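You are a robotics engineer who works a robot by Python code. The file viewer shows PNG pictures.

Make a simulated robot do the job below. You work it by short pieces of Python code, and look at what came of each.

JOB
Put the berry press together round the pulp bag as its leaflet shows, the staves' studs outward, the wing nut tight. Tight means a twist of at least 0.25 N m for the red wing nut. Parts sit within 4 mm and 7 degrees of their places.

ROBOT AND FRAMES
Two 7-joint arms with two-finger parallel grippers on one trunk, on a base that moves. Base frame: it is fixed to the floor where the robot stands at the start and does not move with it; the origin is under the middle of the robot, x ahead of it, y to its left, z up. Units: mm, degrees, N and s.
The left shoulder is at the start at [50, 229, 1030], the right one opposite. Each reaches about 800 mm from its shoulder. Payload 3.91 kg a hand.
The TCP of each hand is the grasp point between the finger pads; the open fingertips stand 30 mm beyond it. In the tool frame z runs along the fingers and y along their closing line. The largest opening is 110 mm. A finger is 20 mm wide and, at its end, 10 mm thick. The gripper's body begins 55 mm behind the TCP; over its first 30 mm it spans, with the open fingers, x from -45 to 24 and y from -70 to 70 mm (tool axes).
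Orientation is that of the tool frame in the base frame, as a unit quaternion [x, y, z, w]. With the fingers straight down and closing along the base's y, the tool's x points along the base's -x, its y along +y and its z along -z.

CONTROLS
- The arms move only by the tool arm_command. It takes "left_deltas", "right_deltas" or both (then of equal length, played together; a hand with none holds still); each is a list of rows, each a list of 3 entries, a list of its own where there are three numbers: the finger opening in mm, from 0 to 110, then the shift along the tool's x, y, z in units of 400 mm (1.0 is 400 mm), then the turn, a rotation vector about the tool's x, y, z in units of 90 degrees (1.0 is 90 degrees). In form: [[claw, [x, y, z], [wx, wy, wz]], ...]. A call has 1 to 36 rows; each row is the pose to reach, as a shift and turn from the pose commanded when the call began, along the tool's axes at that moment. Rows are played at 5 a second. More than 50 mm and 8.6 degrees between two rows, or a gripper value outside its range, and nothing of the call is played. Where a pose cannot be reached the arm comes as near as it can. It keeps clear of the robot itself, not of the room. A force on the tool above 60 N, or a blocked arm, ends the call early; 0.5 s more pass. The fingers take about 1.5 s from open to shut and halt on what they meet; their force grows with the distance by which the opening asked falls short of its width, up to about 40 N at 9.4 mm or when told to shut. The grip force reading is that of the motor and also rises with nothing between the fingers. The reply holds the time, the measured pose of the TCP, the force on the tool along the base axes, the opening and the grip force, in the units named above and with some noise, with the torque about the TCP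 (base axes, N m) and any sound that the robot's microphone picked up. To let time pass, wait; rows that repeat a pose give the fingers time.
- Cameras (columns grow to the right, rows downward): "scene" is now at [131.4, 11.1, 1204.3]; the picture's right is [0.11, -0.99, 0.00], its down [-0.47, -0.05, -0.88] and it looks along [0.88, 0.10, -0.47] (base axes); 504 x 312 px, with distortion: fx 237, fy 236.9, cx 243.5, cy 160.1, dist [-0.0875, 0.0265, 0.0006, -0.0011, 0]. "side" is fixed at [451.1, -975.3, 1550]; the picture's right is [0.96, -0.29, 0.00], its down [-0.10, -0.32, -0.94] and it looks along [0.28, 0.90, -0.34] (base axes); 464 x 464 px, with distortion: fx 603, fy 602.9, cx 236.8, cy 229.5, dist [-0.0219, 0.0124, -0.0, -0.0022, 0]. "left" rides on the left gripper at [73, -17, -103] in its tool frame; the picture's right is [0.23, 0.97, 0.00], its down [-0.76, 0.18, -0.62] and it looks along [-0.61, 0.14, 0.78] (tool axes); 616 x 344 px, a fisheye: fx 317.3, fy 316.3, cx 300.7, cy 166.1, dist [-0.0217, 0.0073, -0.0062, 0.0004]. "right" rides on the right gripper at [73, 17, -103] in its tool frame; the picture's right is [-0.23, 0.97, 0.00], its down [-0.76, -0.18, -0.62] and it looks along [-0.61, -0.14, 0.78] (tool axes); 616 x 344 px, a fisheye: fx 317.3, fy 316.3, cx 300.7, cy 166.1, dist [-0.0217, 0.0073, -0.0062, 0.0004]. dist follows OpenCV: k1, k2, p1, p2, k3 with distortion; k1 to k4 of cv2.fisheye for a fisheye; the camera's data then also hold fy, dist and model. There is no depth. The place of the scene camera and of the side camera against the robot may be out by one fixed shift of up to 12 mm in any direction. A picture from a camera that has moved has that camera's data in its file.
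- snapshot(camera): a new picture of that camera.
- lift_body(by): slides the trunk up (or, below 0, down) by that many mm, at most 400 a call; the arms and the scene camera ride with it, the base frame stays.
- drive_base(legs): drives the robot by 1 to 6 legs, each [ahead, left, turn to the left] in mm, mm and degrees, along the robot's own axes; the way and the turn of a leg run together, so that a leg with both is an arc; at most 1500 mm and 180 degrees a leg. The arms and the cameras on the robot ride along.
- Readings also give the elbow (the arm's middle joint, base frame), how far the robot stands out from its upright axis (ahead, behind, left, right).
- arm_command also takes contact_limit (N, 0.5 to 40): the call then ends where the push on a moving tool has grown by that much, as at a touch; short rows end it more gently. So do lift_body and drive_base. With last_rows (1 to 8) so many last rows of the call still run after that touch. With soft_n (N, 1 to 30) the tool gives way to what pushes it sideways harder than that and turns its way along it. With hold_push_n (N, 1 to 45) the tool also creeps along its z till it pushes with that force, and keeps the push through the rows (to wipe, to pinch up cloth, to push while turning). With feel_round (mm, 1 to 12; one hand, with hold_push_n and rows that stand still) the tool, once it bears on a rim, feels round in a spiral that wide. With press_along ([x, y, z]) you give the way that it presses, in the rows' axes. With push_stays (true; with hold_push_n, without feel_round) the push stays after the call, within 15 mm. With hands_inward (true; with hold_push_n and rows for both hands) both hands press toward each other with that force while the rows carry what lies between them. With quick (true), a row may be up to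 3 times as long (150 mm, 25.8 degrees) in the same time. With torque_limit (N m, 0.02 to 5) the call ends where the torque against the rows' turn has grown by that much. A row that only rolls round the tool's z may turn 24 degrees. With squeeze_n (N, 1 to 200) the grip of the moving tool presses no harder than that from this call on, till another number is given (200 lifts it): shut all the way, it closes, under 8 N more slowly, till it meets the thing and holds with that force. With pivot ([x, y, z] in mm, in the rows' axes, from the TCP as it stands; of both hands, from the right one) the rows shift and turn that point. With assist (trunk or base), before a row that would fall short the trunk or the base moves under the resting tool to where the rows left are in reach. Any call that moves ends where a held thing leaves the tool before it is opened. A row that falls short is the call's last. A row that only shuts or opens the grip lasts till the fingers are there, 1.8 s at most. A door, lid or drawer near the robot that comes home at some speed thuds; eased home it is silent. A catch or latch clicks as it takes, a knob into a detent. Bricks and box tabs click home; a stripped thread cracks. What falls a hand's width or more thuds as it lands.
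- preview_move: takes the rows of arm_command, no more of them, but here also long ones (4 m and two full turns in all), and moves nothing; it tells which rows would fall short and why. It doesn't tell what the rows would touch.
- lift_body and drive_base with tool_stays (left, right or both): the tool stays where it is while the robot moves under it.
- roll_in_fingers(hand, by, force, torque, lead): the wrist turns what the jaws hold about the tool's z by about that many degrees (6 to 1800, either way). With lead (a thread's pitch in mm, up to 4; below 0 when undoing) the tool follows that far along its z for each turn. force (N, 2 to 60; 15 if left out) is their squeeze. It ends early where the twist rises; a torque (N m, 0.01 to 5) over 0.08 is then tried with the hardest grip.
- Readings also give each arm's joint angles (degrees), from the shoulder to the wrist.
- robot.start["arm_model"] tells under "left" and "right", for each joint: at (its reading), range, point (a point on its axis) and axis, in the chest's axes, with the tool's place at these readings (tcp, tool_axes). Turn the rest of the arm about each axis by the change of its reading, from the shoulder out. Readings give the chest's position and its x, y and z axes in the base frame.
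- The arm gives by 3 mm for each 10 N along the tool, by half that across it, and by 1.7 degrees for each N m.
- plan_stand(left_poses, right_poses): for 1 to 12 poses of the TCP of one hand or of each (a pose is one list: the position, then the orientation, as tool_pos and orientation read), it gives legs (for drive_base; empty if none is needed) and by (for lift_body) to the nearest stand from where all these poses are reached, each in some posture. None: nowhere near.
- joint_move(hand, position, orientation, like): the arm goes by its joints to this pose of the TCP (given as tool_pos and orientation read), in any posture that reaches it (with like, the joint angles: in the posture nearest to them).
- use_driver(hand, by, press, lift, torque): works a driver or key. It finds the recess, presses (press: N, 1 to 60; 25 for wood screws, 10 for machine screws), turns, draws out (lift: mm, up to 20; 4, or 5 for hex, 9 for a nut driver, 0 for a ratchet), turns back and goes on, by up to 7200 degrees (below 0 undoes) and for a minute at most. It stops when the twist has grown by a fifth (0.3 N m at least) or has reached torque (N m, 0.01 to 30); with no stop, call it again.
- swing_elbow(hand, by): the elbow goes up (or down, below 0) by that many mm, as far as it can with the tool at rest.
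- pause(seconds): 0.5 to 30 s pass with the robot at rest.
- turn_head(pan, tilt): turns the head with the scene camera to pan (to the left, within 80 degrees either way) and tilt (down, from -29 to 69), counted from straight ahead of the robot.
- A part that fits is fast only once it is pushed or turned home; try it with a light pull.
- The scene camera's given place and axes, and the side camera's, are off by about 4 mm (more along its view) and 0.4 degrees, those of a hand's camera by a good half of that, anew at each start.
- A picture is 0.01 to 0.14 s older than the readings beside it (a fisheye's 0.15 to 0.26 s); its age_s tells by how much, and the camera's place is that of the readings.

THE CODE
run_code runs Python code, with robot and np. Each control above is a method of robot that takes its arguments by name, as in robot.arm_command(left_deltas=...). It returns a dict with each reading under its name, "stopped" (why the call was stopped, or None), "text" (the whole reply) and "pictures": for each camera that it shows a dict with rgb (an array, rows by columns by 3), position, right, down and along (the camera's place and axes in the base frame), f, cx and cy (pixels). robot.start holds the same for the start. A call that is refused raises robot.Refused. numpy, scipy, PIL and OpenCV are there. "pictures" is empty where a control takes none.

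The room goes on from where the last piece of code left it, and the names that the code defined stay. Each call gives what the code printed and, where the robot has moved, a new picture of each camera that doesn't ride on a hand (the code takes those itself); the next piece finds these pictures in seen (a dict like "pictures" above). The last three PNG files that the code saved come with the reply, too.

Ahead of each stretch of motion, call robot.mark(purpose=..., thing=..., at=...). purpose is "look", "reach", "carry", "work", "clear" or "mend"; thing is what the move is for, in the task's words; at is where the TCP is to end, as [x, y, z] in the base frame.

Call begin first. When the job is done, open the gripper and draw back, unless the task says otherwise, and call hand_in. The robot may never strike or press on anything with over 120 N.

Request:
begin()

```text
The code runs in /workdir/runs/start0.
time: 0.0
left_tool_pos: [357.9, 216.1, 1136.5]
left_orientation: [0.0, 1.0, 0.0, -0.001]
left_force: [0.9, 0.7, 0.4]
left_moment: [0.01, 0.01, -0.01]
left_finger_gap: 109.8
left_grip_force: 0.1
left_joint angles: [133.8, 46.6, -89.7, 99.0, 127.3, -115.2, 61.1]
left_elbow: [215.0, 438.9, 1188.4]
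right_tool_pos: [404.1, -97.6, 1102.5]
right_orientation: [0.0, 1.0, 0.0, -0.001]
right_force: [-0.5, -0.1, 0.1]
right_moment: [0.0, 0.02, 0.0]
right_finger_gap: 110.1
right_grip_force: 0.0
right_joint angles: [115.0, 26.2, -74.2, 90.0, -65.1, 115.2, -107.3]
right_elbow: [310.6, -346.0, 1156.2]
trunk travel left (down, up): [-250.0, 253.0]
robot x, y, heading: [0.3, 1.5, -0.0]
stands out: [450.0, 295.0, 503.0, 416.0]
chest position: [-0.0, 0.7, 1030.9]
chest axes: [[1.0, 0.0, 0.0], [0.0, 1.0, 0.0], [0.0, 0.0, 1.0]]
head pan, tilt: [6.2, 28.3]
at 0 s; pictures: scene, side
```

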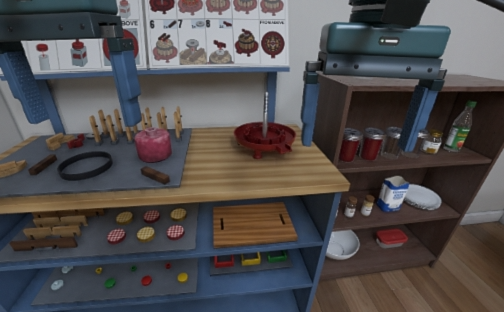

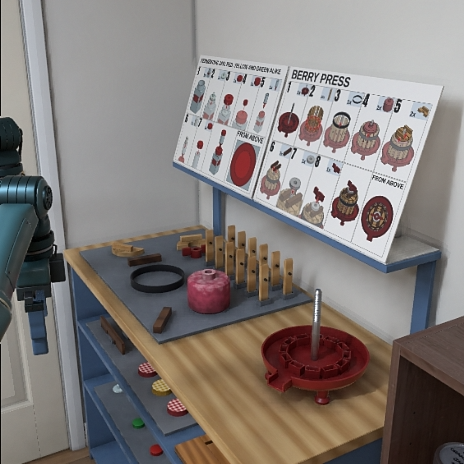

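```python
import cv2, numpy as np
from PIL import Image
print(robot.start.keys())
print(robot.start['text'] if 'text' in robot.start else '')
print(robot.start['arm_model'])
def save(p,name,scale=1,crop=None):
    im=p['rgb'] if isinstance(p,dict) else p
    if crop: im=im[crop[1]:crop[3],crop[0]:crop[2]]
    im=cv2.resize(im,None,fx=scale,fy=scale,interpolation=cv2.INTER_CUBIC)
    Image.fromarray(im).save(name)
s=robot.snapshot(camera='side')
print(s.keys()); 
p=s['pictures']['side']; print({k:v for k,v in p.items() if k!='rgb'})
save(p,'a.png',5,(160,40,460,290))
l=robot.snapshot(camera='left')['pictures']['left']; r=robot.snapshot(camera='right')['pictures']['right']
save(l,'b.png',2); save(r,'c.png',2)
print({k:v for k,v in l.items() if k!='rgb'})
```

```text
dict_keys(['stopped', 'text', 'time', 'left_tool_pos', 'left_orientation', 'left_force', 'left_moment', 'left_finger_gap', 'left_grip_force', 'left_joint angles', 'left_elbow', 'right_tool_pos', 'right_orientation', 'right_force', 'right_moment', 'right_finger_gap', 'right_grip_force', 'right_joint angles', 'right_elbow', 'trunk travel left (down, up)', 'robot x, y, heading', 'stands out', 'chest position', 'chest axes', 'head pan, tilt', 'pictures', 'arm_model'])
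time: 0.0
left_tool_pos: [357.9, 216.1, 1136.5]
left_orientation: [0.0, 1.0, 0.0, -0.001]
left_force: [0.9, 0.7, 0.4]
left_moment: [0.01, 0.01, -0.01]
left_finger_gap: 109.8
left_grip_force: 0.1
left_joint angles: [133.8, 46.6, -89.7, 99.0, 127.3, -115.2, 61.1]
left_elbow: [215.0, 438.9, 1188.4]
right_tool_pos: [404.1, -97.6, 1102.5]
right_orientation: [0.0, 1.0, 0.0, -0.001]
right_force: [-0.5, -0.1, 0.1]
right_moment: [0.0, 0.02, 0.0]
right_finger_gap: 110.1
right_grip_force: 0.0
right_joint angles: [115.0, 26.2, -74.2, 90.0, -65.1, 115.2, -107.3]
right_elbow: [310.6, -346.0, 1156.2]
trunk travel left (down, up): [-250.0, 253.0]
robot x, y, heading: [0.3, 1.5, -0.0]
stands out: [450.0, 295.0, 503.0, 416.0]
chest position: [-0.0, 0.7, 1030.9]
chest axes: [[1.0, 0.0, 0.0], [0.0, 1.0, 0.0], [0.0, 0.0, 1.0]]
head pan, tilt: [6.2, 28.3]
{'left': {'at': [133.77, 46.58, -89.72, 98.98, 127.34, -115.17, 61.14], 'range': [[-66.0, 170.0], [-23.0, 147.0], [-147.0, 147.0], [2.0, 144.0], [-164.0, 164.0], [-115.0, 115.0], [-172.0, 172.0]], 'point': [[50.0, 164.6, 0.0], [50.0, 229.0, 0.0], [96.2, 296.6, 44.2], [214.3, 440.4, 157.5], [267.7, 376.6, 209.3], [356.9, 214.9, 296.1], [356.9, 214.9, 241.1]], 'axis': [[0.0, -1.0, 0.0], [-0.6918, 0.0, 0.7221], [-0.4963, -0.7264, -0.4754], [0.6943, -0.0033, -0.7197], [-0.4373, 0.7923, -0.4255], [-0.8756, -0.4831, 0.0002], [0.0001, 0.0004, 1.0]], 'slides': [False, False, False, False, False, False, False], 'tcp': [356.9, 214.9, 106.1], 'tool_axes': [[-1.0, -0.0005, 0.0001], [-0.0005, 1.0, -0.0004], [-0.0001, -0.0004, -1.0]]}, 'right': {'at': [115.0, 26.16, -74.23, 90.01, -65.14, 115.16, -107.28], 'range': [[-66.0, 170.0], [-23.0, 147.0], [-147.0, 147.0], [2.0, 144.0], [-164.0, 164.0], [-115.0, 115.0], [-172.0, 172.0]], 'point': [[50.0, -164.6, 0.0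], [50.0, -229.0, 0.0], [125.6, -270.0, 35.3], [307.6, -348.4, 126.1], [349.7, -274.3, 174.6], [404.7, -98.1, 261.4], [404.6, -98.0, 206.4]], 'axis': [[0.0, -1.0, 0.0], [0.4227, 0.0, -0.9063], [0.8134, -0.4409, 0.3793], [-0.5154, -0.244, 0.8215], [0.2696, 0.8638, 0.4257], [-0.9548, 0.2974, 0.0012], [-0.001, 0.0008, -1.0]], 'slides': [False, False, False, False, False, False, False], 'tcp': [404.5, -97.9, 71.4], 'tool_axes': [[-1.0, 0.0004, 0.001], [0.0004, 1.0, 0.0008], [-0.001, 0.0008, -1.0]]}}
dict_keys(['stopped', 'text', 'taken', 'pictures'])
{'position': array([ 451.1, -975.3, 1550. ]), 'right': array([ 0.9556, -0.2947,  0.    ]), 'down': array([-0.0994, -0.3222, -0.9414]), 'along': array([ 0.2774,  0.8996, -0.3372]), 'f': 603.0, 'cx': 236.8, 'cy': 229.5, 'fy': 602.9, 'dist': array([-0.0219,  0.0124, -0.    , -0.0022,  0.    ]), 'model': 'radial', 'age_s': 0.037}
{'position': array([ 282.8,  198.1, 1240.8]), 'right': array([-2.273e-01,  9.738e-01, -6.000e-04]), 'down': array([0.762 , 0.1783, 0.6226]), 'along': array([ 0.6064,  0.1411, -0.7826]), 'f': 317.3, 'cx': 300.7, 'cy': 166.1, 'fy': 316.3, 'dist': array([-0.0217,  0.0073, -0.0062,  0.0004]), 'model': 'fisheye', 'age_s': 0.179}
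at 0 s; pictures: a.png, b.png, c.png
```

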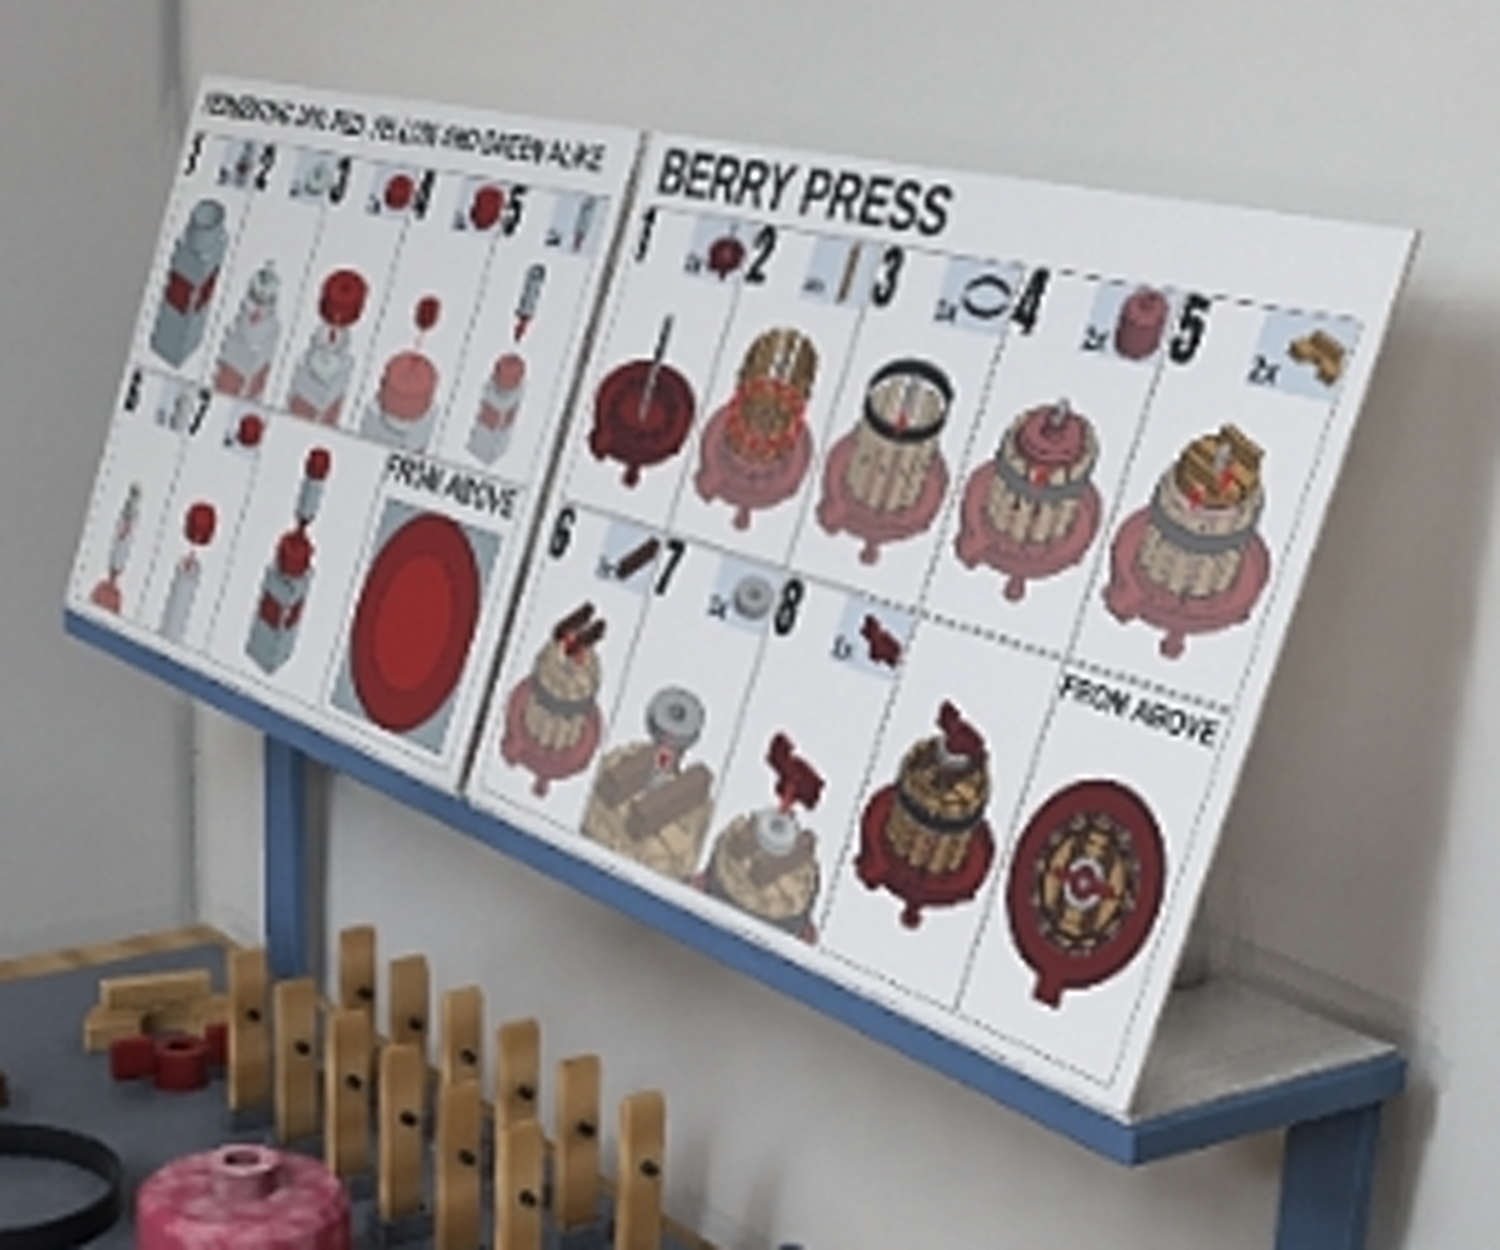

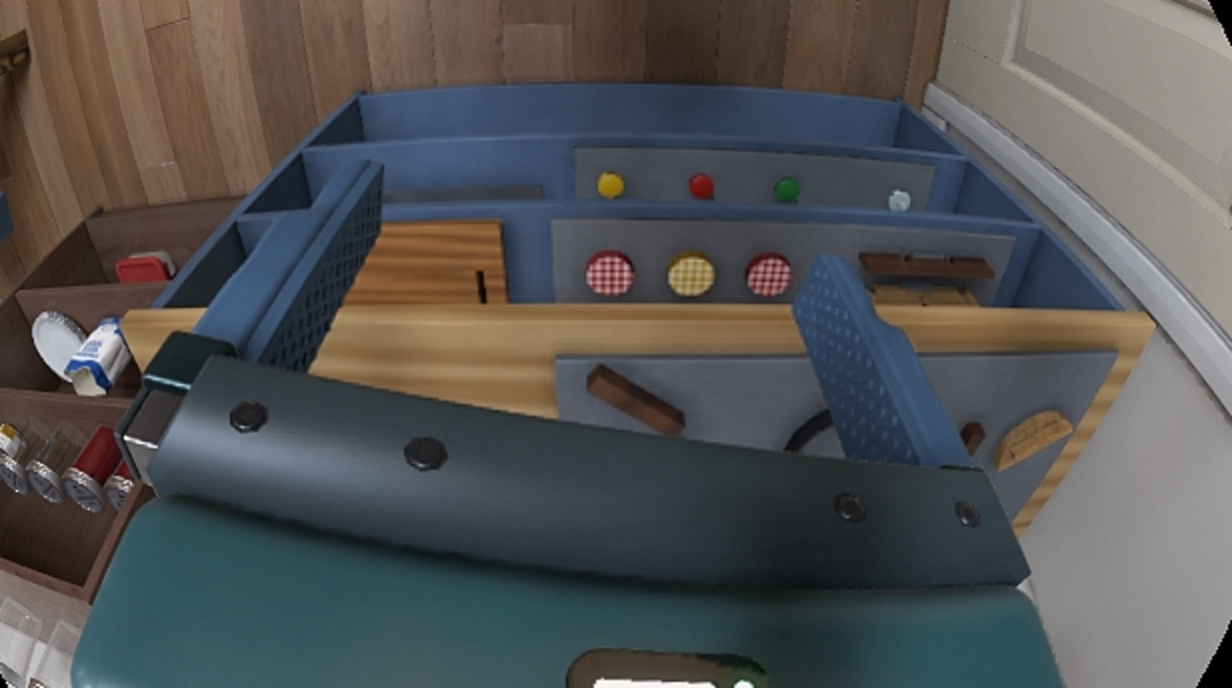

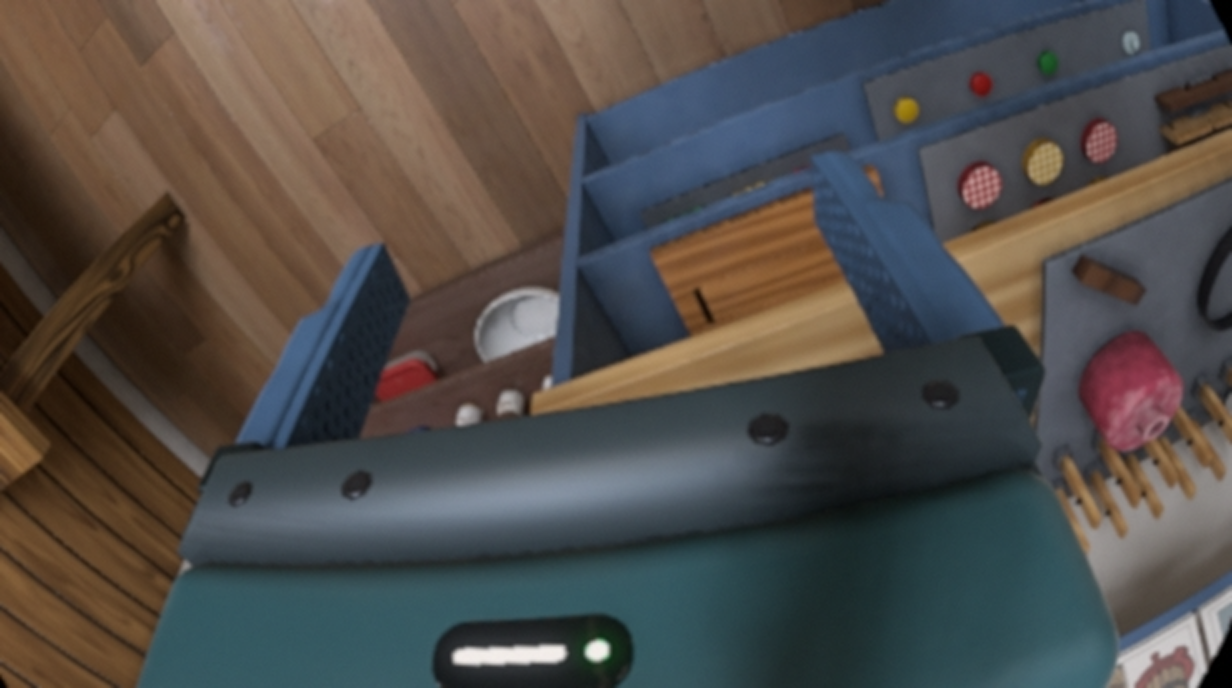

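```python
sc=robot.snapshot(camera='scene')['pictures']['scene']
print({k:v for k,v in sc.items() if k!='rgb'})
save(sc,'a.png',3)
save(p,'b.png',5,(90,210,390,420))
save(sc,'c.png',8,(130,0,300,80))
```

```text
{'position': array([ 131.4,   11.1, 1204.3]), 'right': array([ 0.1086, -0.9941,  0.    ]), 'down': array([-0.4719, -0.0515, -0.8802]), 'along': array([ 0.875 ,  0.0956, -0.4747]), 'f': 237.0, 'cx': 243.5, 'cy': 160.1, 'fy': 236.9, 'dist': array([-0.0875,  0.0265,  0.0006, -0.0011,  0.    ]), 'model': 'radial', 'age_s': 0.018}
at 0 s; pictures: a.png, b.png, c.png
```

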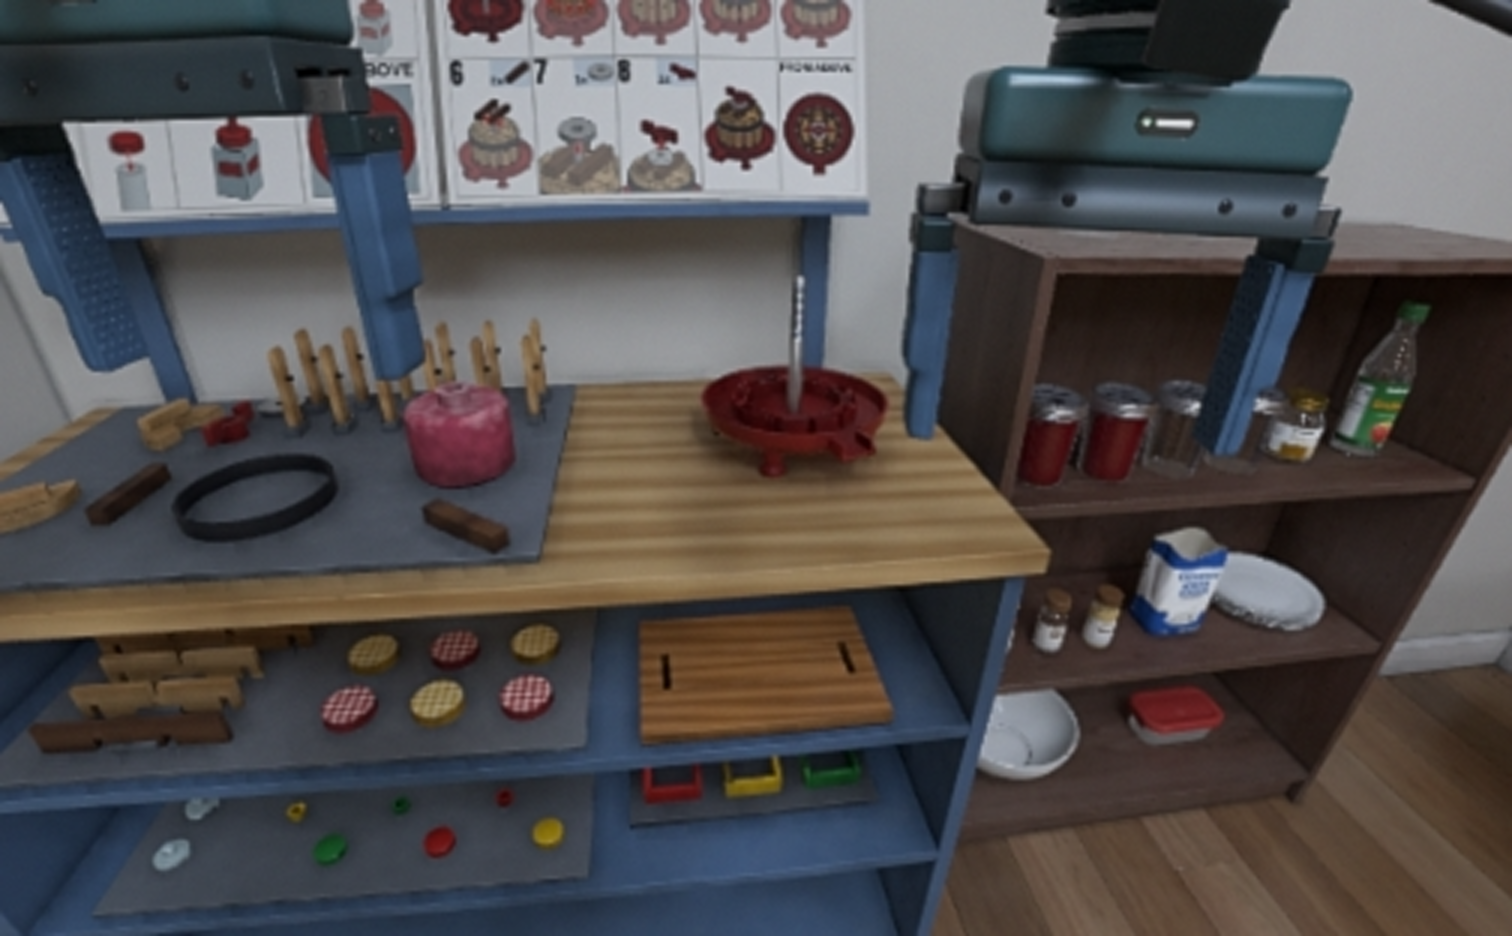

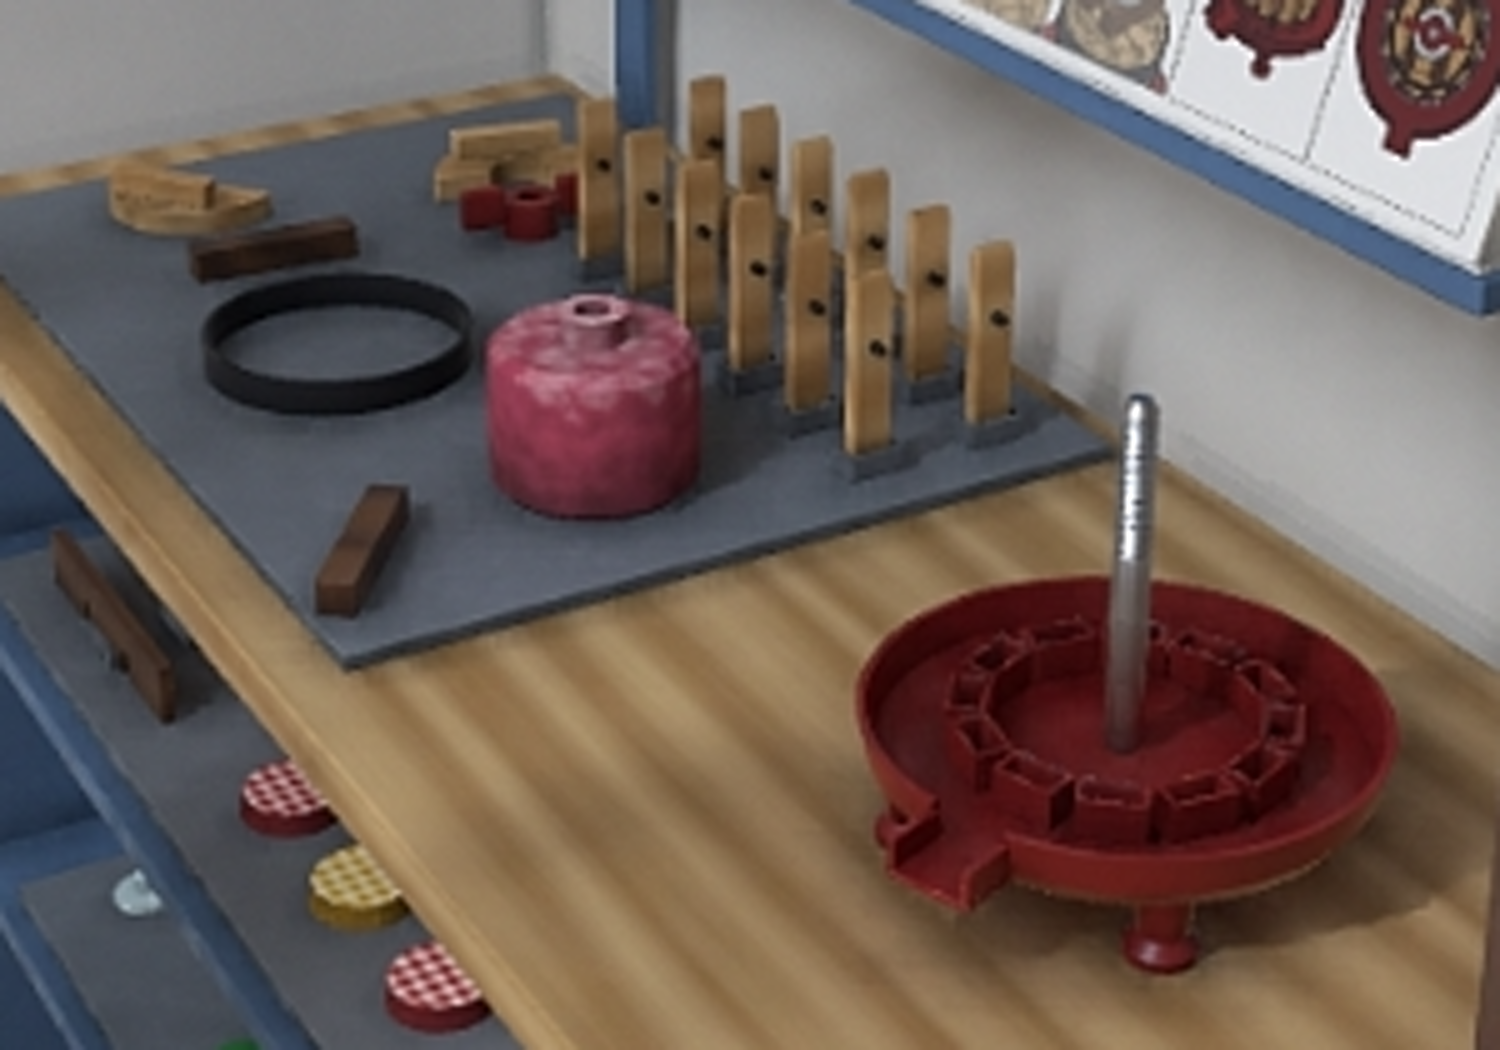

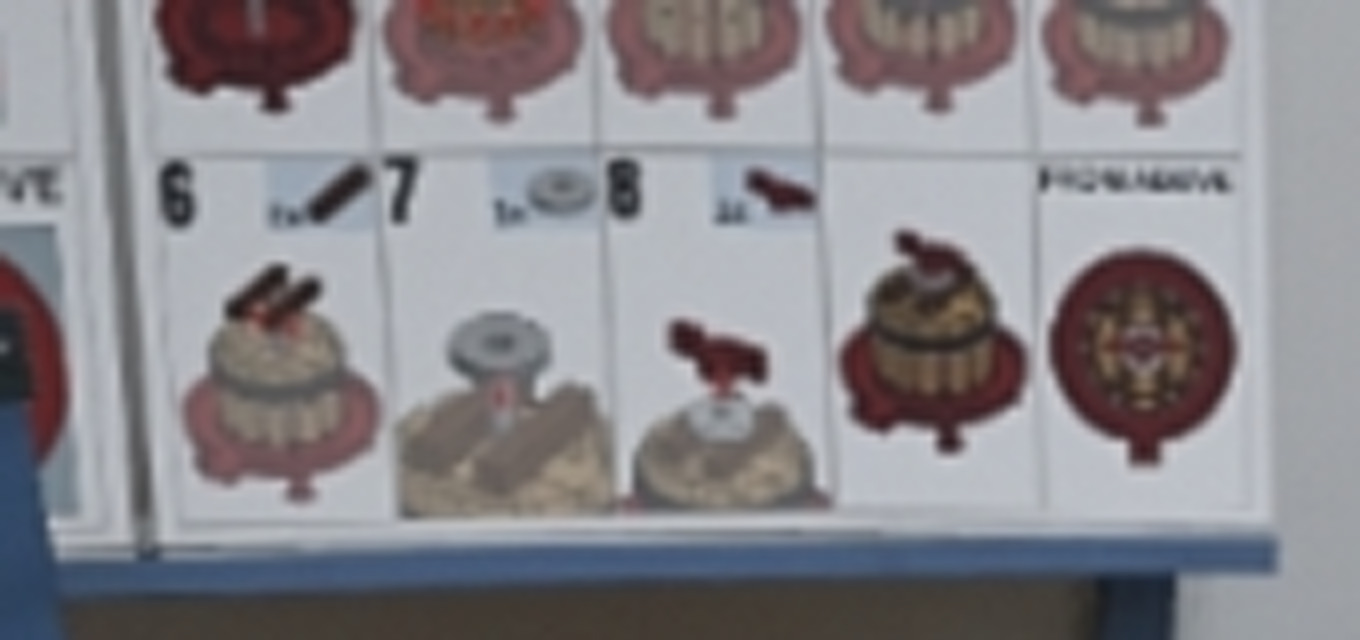

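```python
lib = r'''
import cv2, numpy as np
from PIL import Image
from scipy.spatial.transform import Rotation as Rot, Slerp
np.set_printoptions(precision=2,suppress=True,linewidth=150)
def Kof(p): return np.array([[p['f'],0,p['cx']],[0,p['fy'],p['cy']],[0,0,1.]])
def Rof(p):
    M=np.array([p['right'],p['down'],p['along']],float).T
    u,s,vt=np.linalg.svd(M); return u@vt
def proj(p,X):
    X=np.atleast_2d(np.array(X,float)); c=(X-p['position'])@Rof(p)
    d=np.array(p['dist'],float)
    if p['model']=='fisheye':
        r=np.hypot(c[:,0],c[:,1])+1e-12; th=np.arctan2(r,c[:,2])
        td=th*(1+d[0]*th**2+d[1]*th**4+d[2]*th**6+d[3]*th**8)
        x=c[:,0]/r*td; y=c[:,1]/r*td
    else:
        a=c[:,0]/c[:,2]; b=c[:,1]/c[:,2]; r2=a*a+b*b
        k=1+d[0]*r2+d[1]*r2*r2+d[4]*r2**3
        x=a*k+2*d[2]*a*b+d[3]*(r2+2*a*a); y=b*k+d[2]*(r2+2*b*b)+2*d[3]*a*b
    return np.stack([x*p['f']+p['cx'],y*p['fy']+p['cy']],1)
def ray(p,uv):
    uv=np.atleast_2d(np.array(uv,float)); d=np.array(p['dist'],float)
    if p['model']=='fisheye':
        x=(uv[:,0]-p['cx'])/p['f']; y=(uv[:,1]-p['cy'])/p['fy']; td=np.hypot(x,y)+1e-12; th=td.copy()
        for i in range(20): th=td/(1+d[0]*th**2+d[1]*th**4+d[2]*th**6+d[3]*th**8)
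        c=np.stack([x/td*np.sin(th),y/td*np.sin(th),np.cos(th)],1)
    else:
        n=cv2.undistortPointsIter(uv.reshape(-1,1,2),Kof(p),d,None,None,(3,50,1e-9)).reshape(-1,2)
        c=np.c_[n,np.ones(len(n))]; c/=np.linalg.norm(c,axis=1)[:,None]
    return c@Rof(p).T
def onz(p,uv,z):
    r=ray(p,uv); t=(z-p['position'][2])/r[:,2]; o=p['position']+r*t[:,None]
    return o[0] if np.ndim(uv)==1 else o
def tri(*obs):
    A=np.zeros((3,3)); b=np.zeros(3)
    for p,uv in obs:
        r=ray(p,uv)[0]; M=np.eye(3)-np.outer(r,r); A+=M; b+=M@p['position']
    X=np.linalg.solve(A,b)
    return X,[float(np.round(np.linalg.norm(proj(p,X)[0]-uv),2)) for p,uv in obs]
def save(p,name,scale=1,crop=None):
    im=p['rgb'] if isinstance(p,dict) else p
    if crop: im=im[crop[1]:crop[3],crop[0]:crop[2]]
    im=cv2.resize(np.ascontiguousarray(im),None,fx=scale,fy=scale,interpolation=cv2.INTER_CUBIC)
    Image.fromarray(im).save(name)
def unz(uv,scale,crop=(0,0)):
    return (np.array(uv,float)+0.5)/scale-0.5+np.array(crop[:2])
def snap(cam,n=1):
    ps=[robot.snapshot(camera=cam)['pictures'][cam] for i in range(n)]
    p=dict(ps[-1]); p['rgb']=np.mean([q['rgb'].astype(np.float32) for q in ps],0).round().astype(np.uint8)
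    for k in ('position','right','down','along'): p[k]=np.mean([q[k] for q in ps],0)
    return p
def ortho(p,z,x0,x1,y0,y1,s):
    # top view: up = +x, left = +y
    xs=np.arange(x1,x0,-1/s); ys=np.arange(y1,y0,-1/s)
    X,Y=np.meshgrid(xs,ys,indexing='ij')
    uv=proj(p,np.c_[X.ravel(),Y.ravel(),np.full(X.size,z)]).astype(np.float32)
    return cv2.remap(p['rgb'],uv[:,0].reshape(X.shape),uv[:,1].reshape(X.shape),cv2.INTER_CUBIC)
def planeview(p,o,eu,ev,w,h,s):
    U,V=np.meshgrid(np.arange(0,w,1/s),np.arange(0,h,1/s))
    P=np.array(o)[None]+U.ravel()[:,None]*np.array(eu)[None]+V.ravel()[:,None]*np.array(ev)[None]
    uv=proj(p,P).astype(np.float32)
    return cv2.remap(p['rgb'],uv[:,0].reshape(U.shape),uv[:,1].reshape(U.shape),cv2.INTER_CUBIC)
'''
open('lib.py','w').write(lib); exec(lib)
sc0=snap('scene',6); sd0=snap('side',6); L0=snap('left',4); R0=snap('right',4)
A=lambda u,v:unz((u,v),3); B=lambda u,v:unz((u,v),5,(90,210))
print('rod top',tri((sc0,A(800,277)),(sd0,B(1141,398))))
print('rod foot',tri((sc0,A(794,411)),(sd0,B(1123,745))))
print('mat corner near',tri((sc0,A(540,556)),(sd0,B(347,660))))
print('mat corner far',tri((sc0,A(575,385)),(sd0,B(1120,445))))
print('bag top',tri((sc0,A(453,385)),(sd0,B(598,307))))
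print('stave near top',tri((sc0,A(527,337)),(sd0,B(868,272))))
print('stave far top',tri((sc0,A(535,320)),(sd0,B(992,243))))
print('stave near L top',tri((sc0,A(277,348)),(sd0,B(597,100))))
print('stave far L top',tri((sc0,A(303,330)),(sd0,B(707,77))))
print('leaflet br',tri((sc0,A(866,197)),(sd0,unz((1130,1115),5,(160,40)))))
print('leaflet bl',tri((sc0,A(445,207)),(sd0,unz((468,797),5,(160,40)))))
save(sd0,'a.png',3)
```

```text
rod top (array([ 928.03,   21.58, 1032.55]), [0.25, 0.4])
rod foot (array([928.29,  22.09, 872.16]), [0.17, 0.3])
mat corner near (array([639.28, 240.44, 841.09]), [0.26, 0.32])
mat corner far (array([1070.44,  341.87,  839.81]), [0.13, 0.21])
bag top (array([796.12, 379.3 , 940.56]), [0.53, 0.65])
stave near top (array([928.22, 345.75, 955.04]), [0.02, 0.03])
stave far top (array([1002.26,  362.89,  955.04]), [0.01, 0.02])
stave near L top (array([862.42, 634.32, 955.92]), [0.16, 0.19])
stave far L top (array([934.27, 650.14, 956.88]), [0.0, 0.01])
leaflet br (array([1031.66,  -51.46, 1107.05]), [0.35, 0.63])
leaflet bl (array([ 925.73,  422.13, 1105.17]), [0.26, 0.32])
at 0 s; pictures: a.png
```

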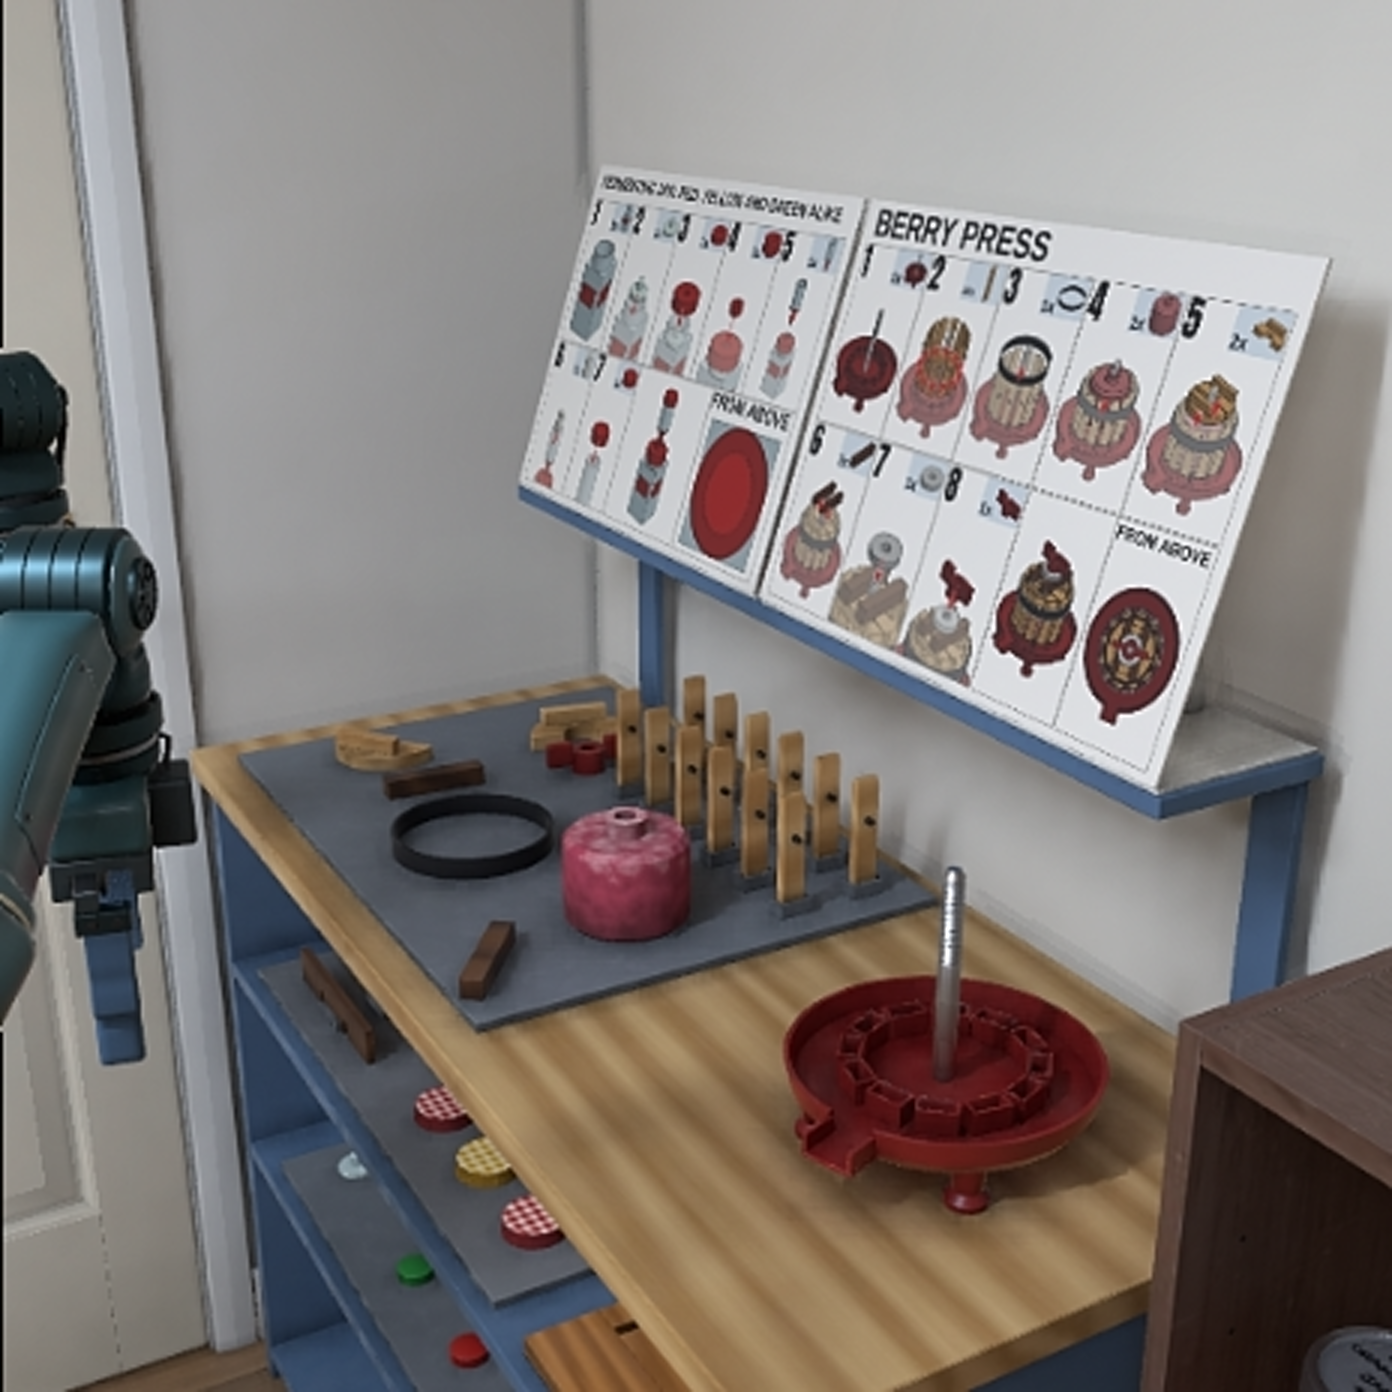

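```python
S=lambda u,v:unz((u,v),3)
th=np.radians(12.9); ex=np.array([np.cos(th),np.sin(th),0]); ey=np.array([-np.sin(th),np.cos(th),0]); ez=np.array([0,0,1.])
RT=np.array([ex,ey,ez]).T
T=lambda X:np.array(X)@RT
W=lambda X:np.array(X,float)@RT.T
def t(*o):
    X,e=tri(*o); return T(X),e
C=lambda u,v:unz((u,v),8,(130,0))
print('shelf front right top',t((sc0,C(1276,538)),(sd0,S(1162,797))))
print('shelf front right bot',t((sc0,C(1276,570)),(sd0,S(1162,818))))
print('shelf back right top',T(onz(sd0,S(1322,755),1104)))
print('shelf front left top',T(onz(sd0,S(519,487),1104)))
print('table front right', T(onz(sc0,A(1048,550),836)),'back right',T(onz(sc0,A(890,375),836)))
print('table front left', T(onz(sd0,S(190,750),836)),'back left',T(onz(sd0,S(607,676),836)))
for n,X in dict(rod=[928,21.6,1032],a=[928.22, 345.75, 955.04],b=[1002.26,  362.89,  955.04],c=[862.42, 634.32, 955.92],d=[934.27, 650.14, 956.88],m1=[639.28, 240.44, 841.09],m2=[1070.44,  341.87,  839.81]).items(): print(n,T(X))
print('cupboard top front-left',t((sc0,A(1055,260)),(sd0,S(1185,1022))))
print(proj(sd0,[[357.9,216.1,1136.5],[404.1,-97.6,1102.5],L0['position'],R0['position']])*3)
print(proj(sc0,[[357.9,216.1,1136.5],[404.1,-97.6,1102.5],L0['position'],R0['position']])*3)
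src=np.float32([unz(q,5,(160,40)) for q in [(643,132),(1417,230),(1130,1115),(468,797)]])
H=cv2.getPerspectiveTransform(src,np.float32([(0,0),(1500,0),(1500,1000),(0,1000)]))
Image.fromarray(cv2.warpPerspective(sd0['rgb'],H,(1500,1000),flags=cv2.INTER_CUBIC)).save('a.png')
save(sd0,'b.png',6,(0,100,100,400))
```

```text
shelf front right top (array([ 995.16, -283.78, 1102.13]), [0.27, 0.49])
shelf front right bot (array([ 995.56, -285.07, 1088.17]), [0.3, 0.55])
shelf back right top [1132.96 -289.37 1104.  ]
shelf front left top [ 988.04  682.02 1104.  ]
table front right [ 639.23 -377.76  836.  ] back right [1120.19 -377.58  836.  ]
table front left [640.54 787.29 836.  ] back left [1135.8   778.16  836.  ]
rod [ 909.4  -186.12 1032.  ]
a [981.98 129.8  955.04]
b [1057.98  129.98  955.04]
c [982.27 425.78 955.92]
d [1055.83  425.16  956.88]
m1 [676.82  91.65 841.09]
m2 [1119.75   94.27  839.81]
cupboard top front-left (array([ 855.7 , -453.83, 1062.45]), [0.73, 1.5])
[[  38.93  710.82]
 [ 118.52  967.32]
 [-112.    574.55]
 [ -58.39  786.89]]
[[ 240.64  322.83]
 [1076.35  396.3 ]
 [-124.92  -88.69]
 [1189.81  113.72]]
at 0 s; pictures: a.png, b.png
```

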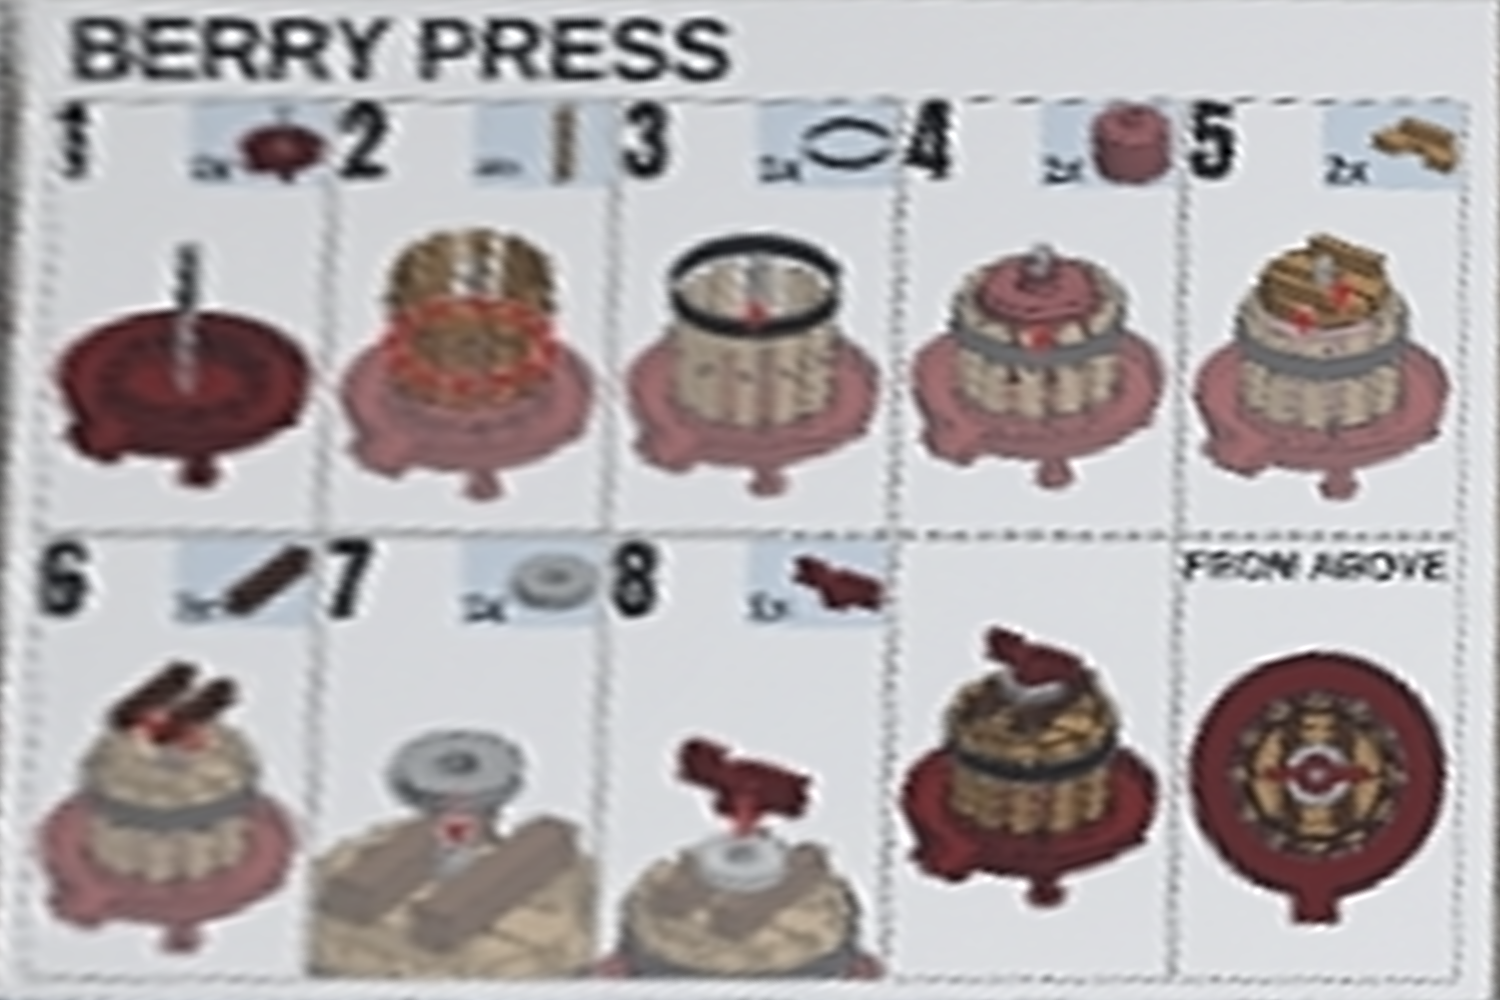

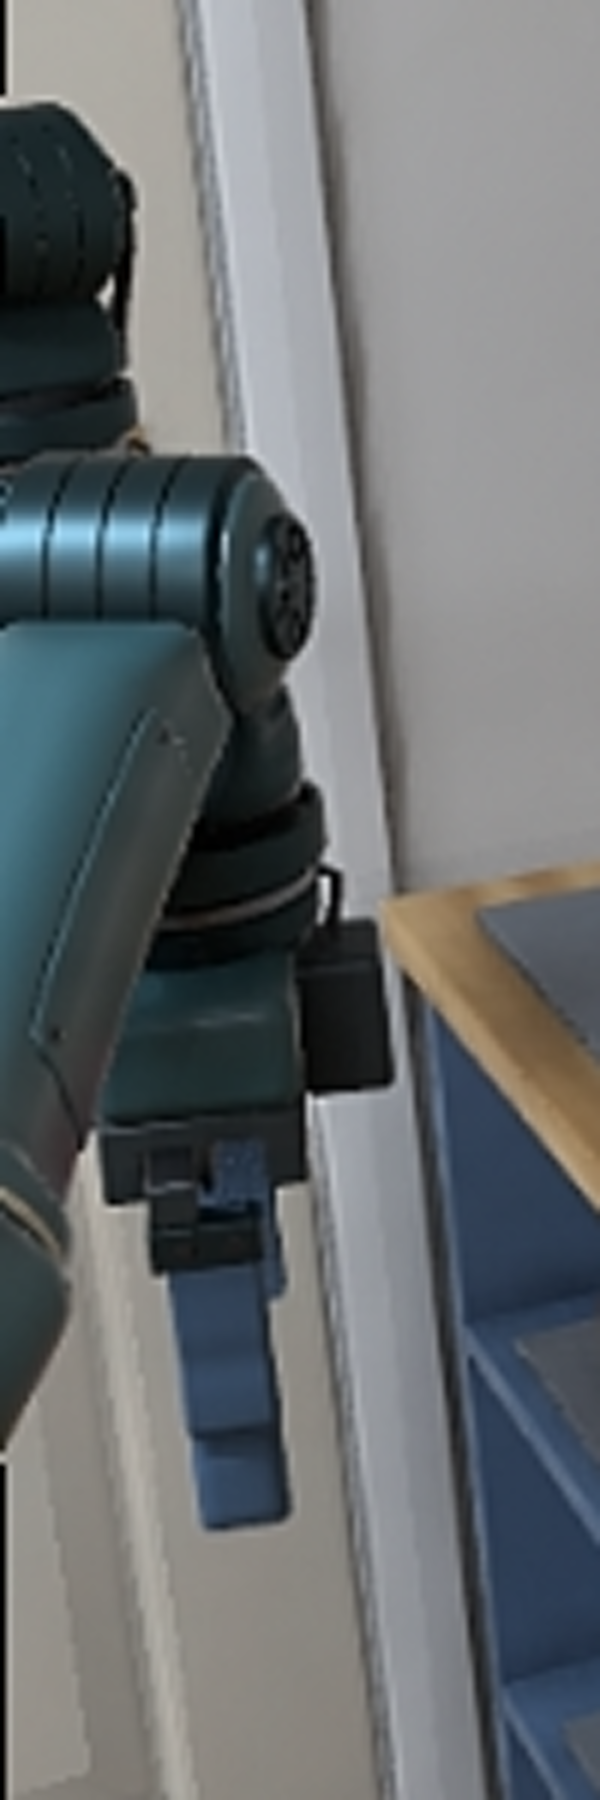

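```python
def orthoT(p,z,x0,x1,y0,y1,s):
    return planeview(p,W([x1,y1,z]),-ey,-ex,y1-y0,x1-x0,s)
a=orthoT(sd0,889,770,1050,-326,-46,4); Image.fromarray(a).save('a.png')
b=orthoT(sd0,848,640,1140,60,800,2); Image.fromarray(b).save('b.png')
c=orthoT(sc0,848,640,1140,60,800,2); Image.fromarray(c).save('c.png')
AM=robot.start['arm_model']
def fk(side,q):
    m=AM[side]; R=np.eye(3); t=np.zeros(3); pts=[]; axs=[]
    for i in range(7):
        a=np.array(m['axis'][i],float); a/=np.linalg.norm(a); p=np.array(m['point'][i],float)
        pts.append(R@p+t); axs.append(R@a)
        Ri=Rot.from_rotvec(a*np.radians(q[i]-m['at'][i])).as_matrix()
        t=t+R@(p-Ri@p); R=R@Ri
    return R@np.array(m['tcp'])+t, R@np.array(m['tool_axes'],float).T, np.array(pts), np.array(axs)
for s in ('left','right'):
    P,Rm,pts,axs=fk(s,np.zeros(7)); print(s,P,'\n',Rm,'\n',pts,'\n',axs)
```

```text
left [  50.04  229.14 -799.98] 
 [[-1.  0.  0.]
 [ 0.  1.  0.]
 [-0.  0. -1.]] 
 [[  50.    164.6     0.  ]
 [  50.    229.      0.  ]
 [  49.96  229.02  -93.05]
 [  70.01  229.07 -309.98]
 [  50.01  229.08 -405.93]
 [  50.    229.07 -609.98]
 [  50.    229.09 -664.98]] 
 [[ 0. -1.  0.]
 [ 1.  0.  0.]
 [ 0. -0.  1.]
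 [-0. -1. -0.]
 [-0. -0.  1.]
 [-0. -1. -0.]
 [-0. -0.  1.]]
right [  50.1  -229.13 -800.  ] 
 [[-1.  0.  0.]
 [ 0.  1. -0.]
 [-0. -0. -1.]] 
 [[  50.   -164.6     0.  ]
 [  50.   -229.      0.  ]
 [  50.04 -229.02  -92.96]
 [  70.06 -228.96 -310.02]
 [  50.08 -229.03 -406.02]
 [  50.1  -229.04 -610.  ]
 [  50.06 -229.11 -665.  ]] 
 [[ 0. -1.  0.]
 [-1.  0. -0.]
 [ 0. -0. -1.]
 [-0. -1.  0.]
 [-0. -0. -1.]
 [-0. -1.  0.]
 [ 0. -0. -1.]]
at 0 s; pictures: a.png, b.png, c.png
```

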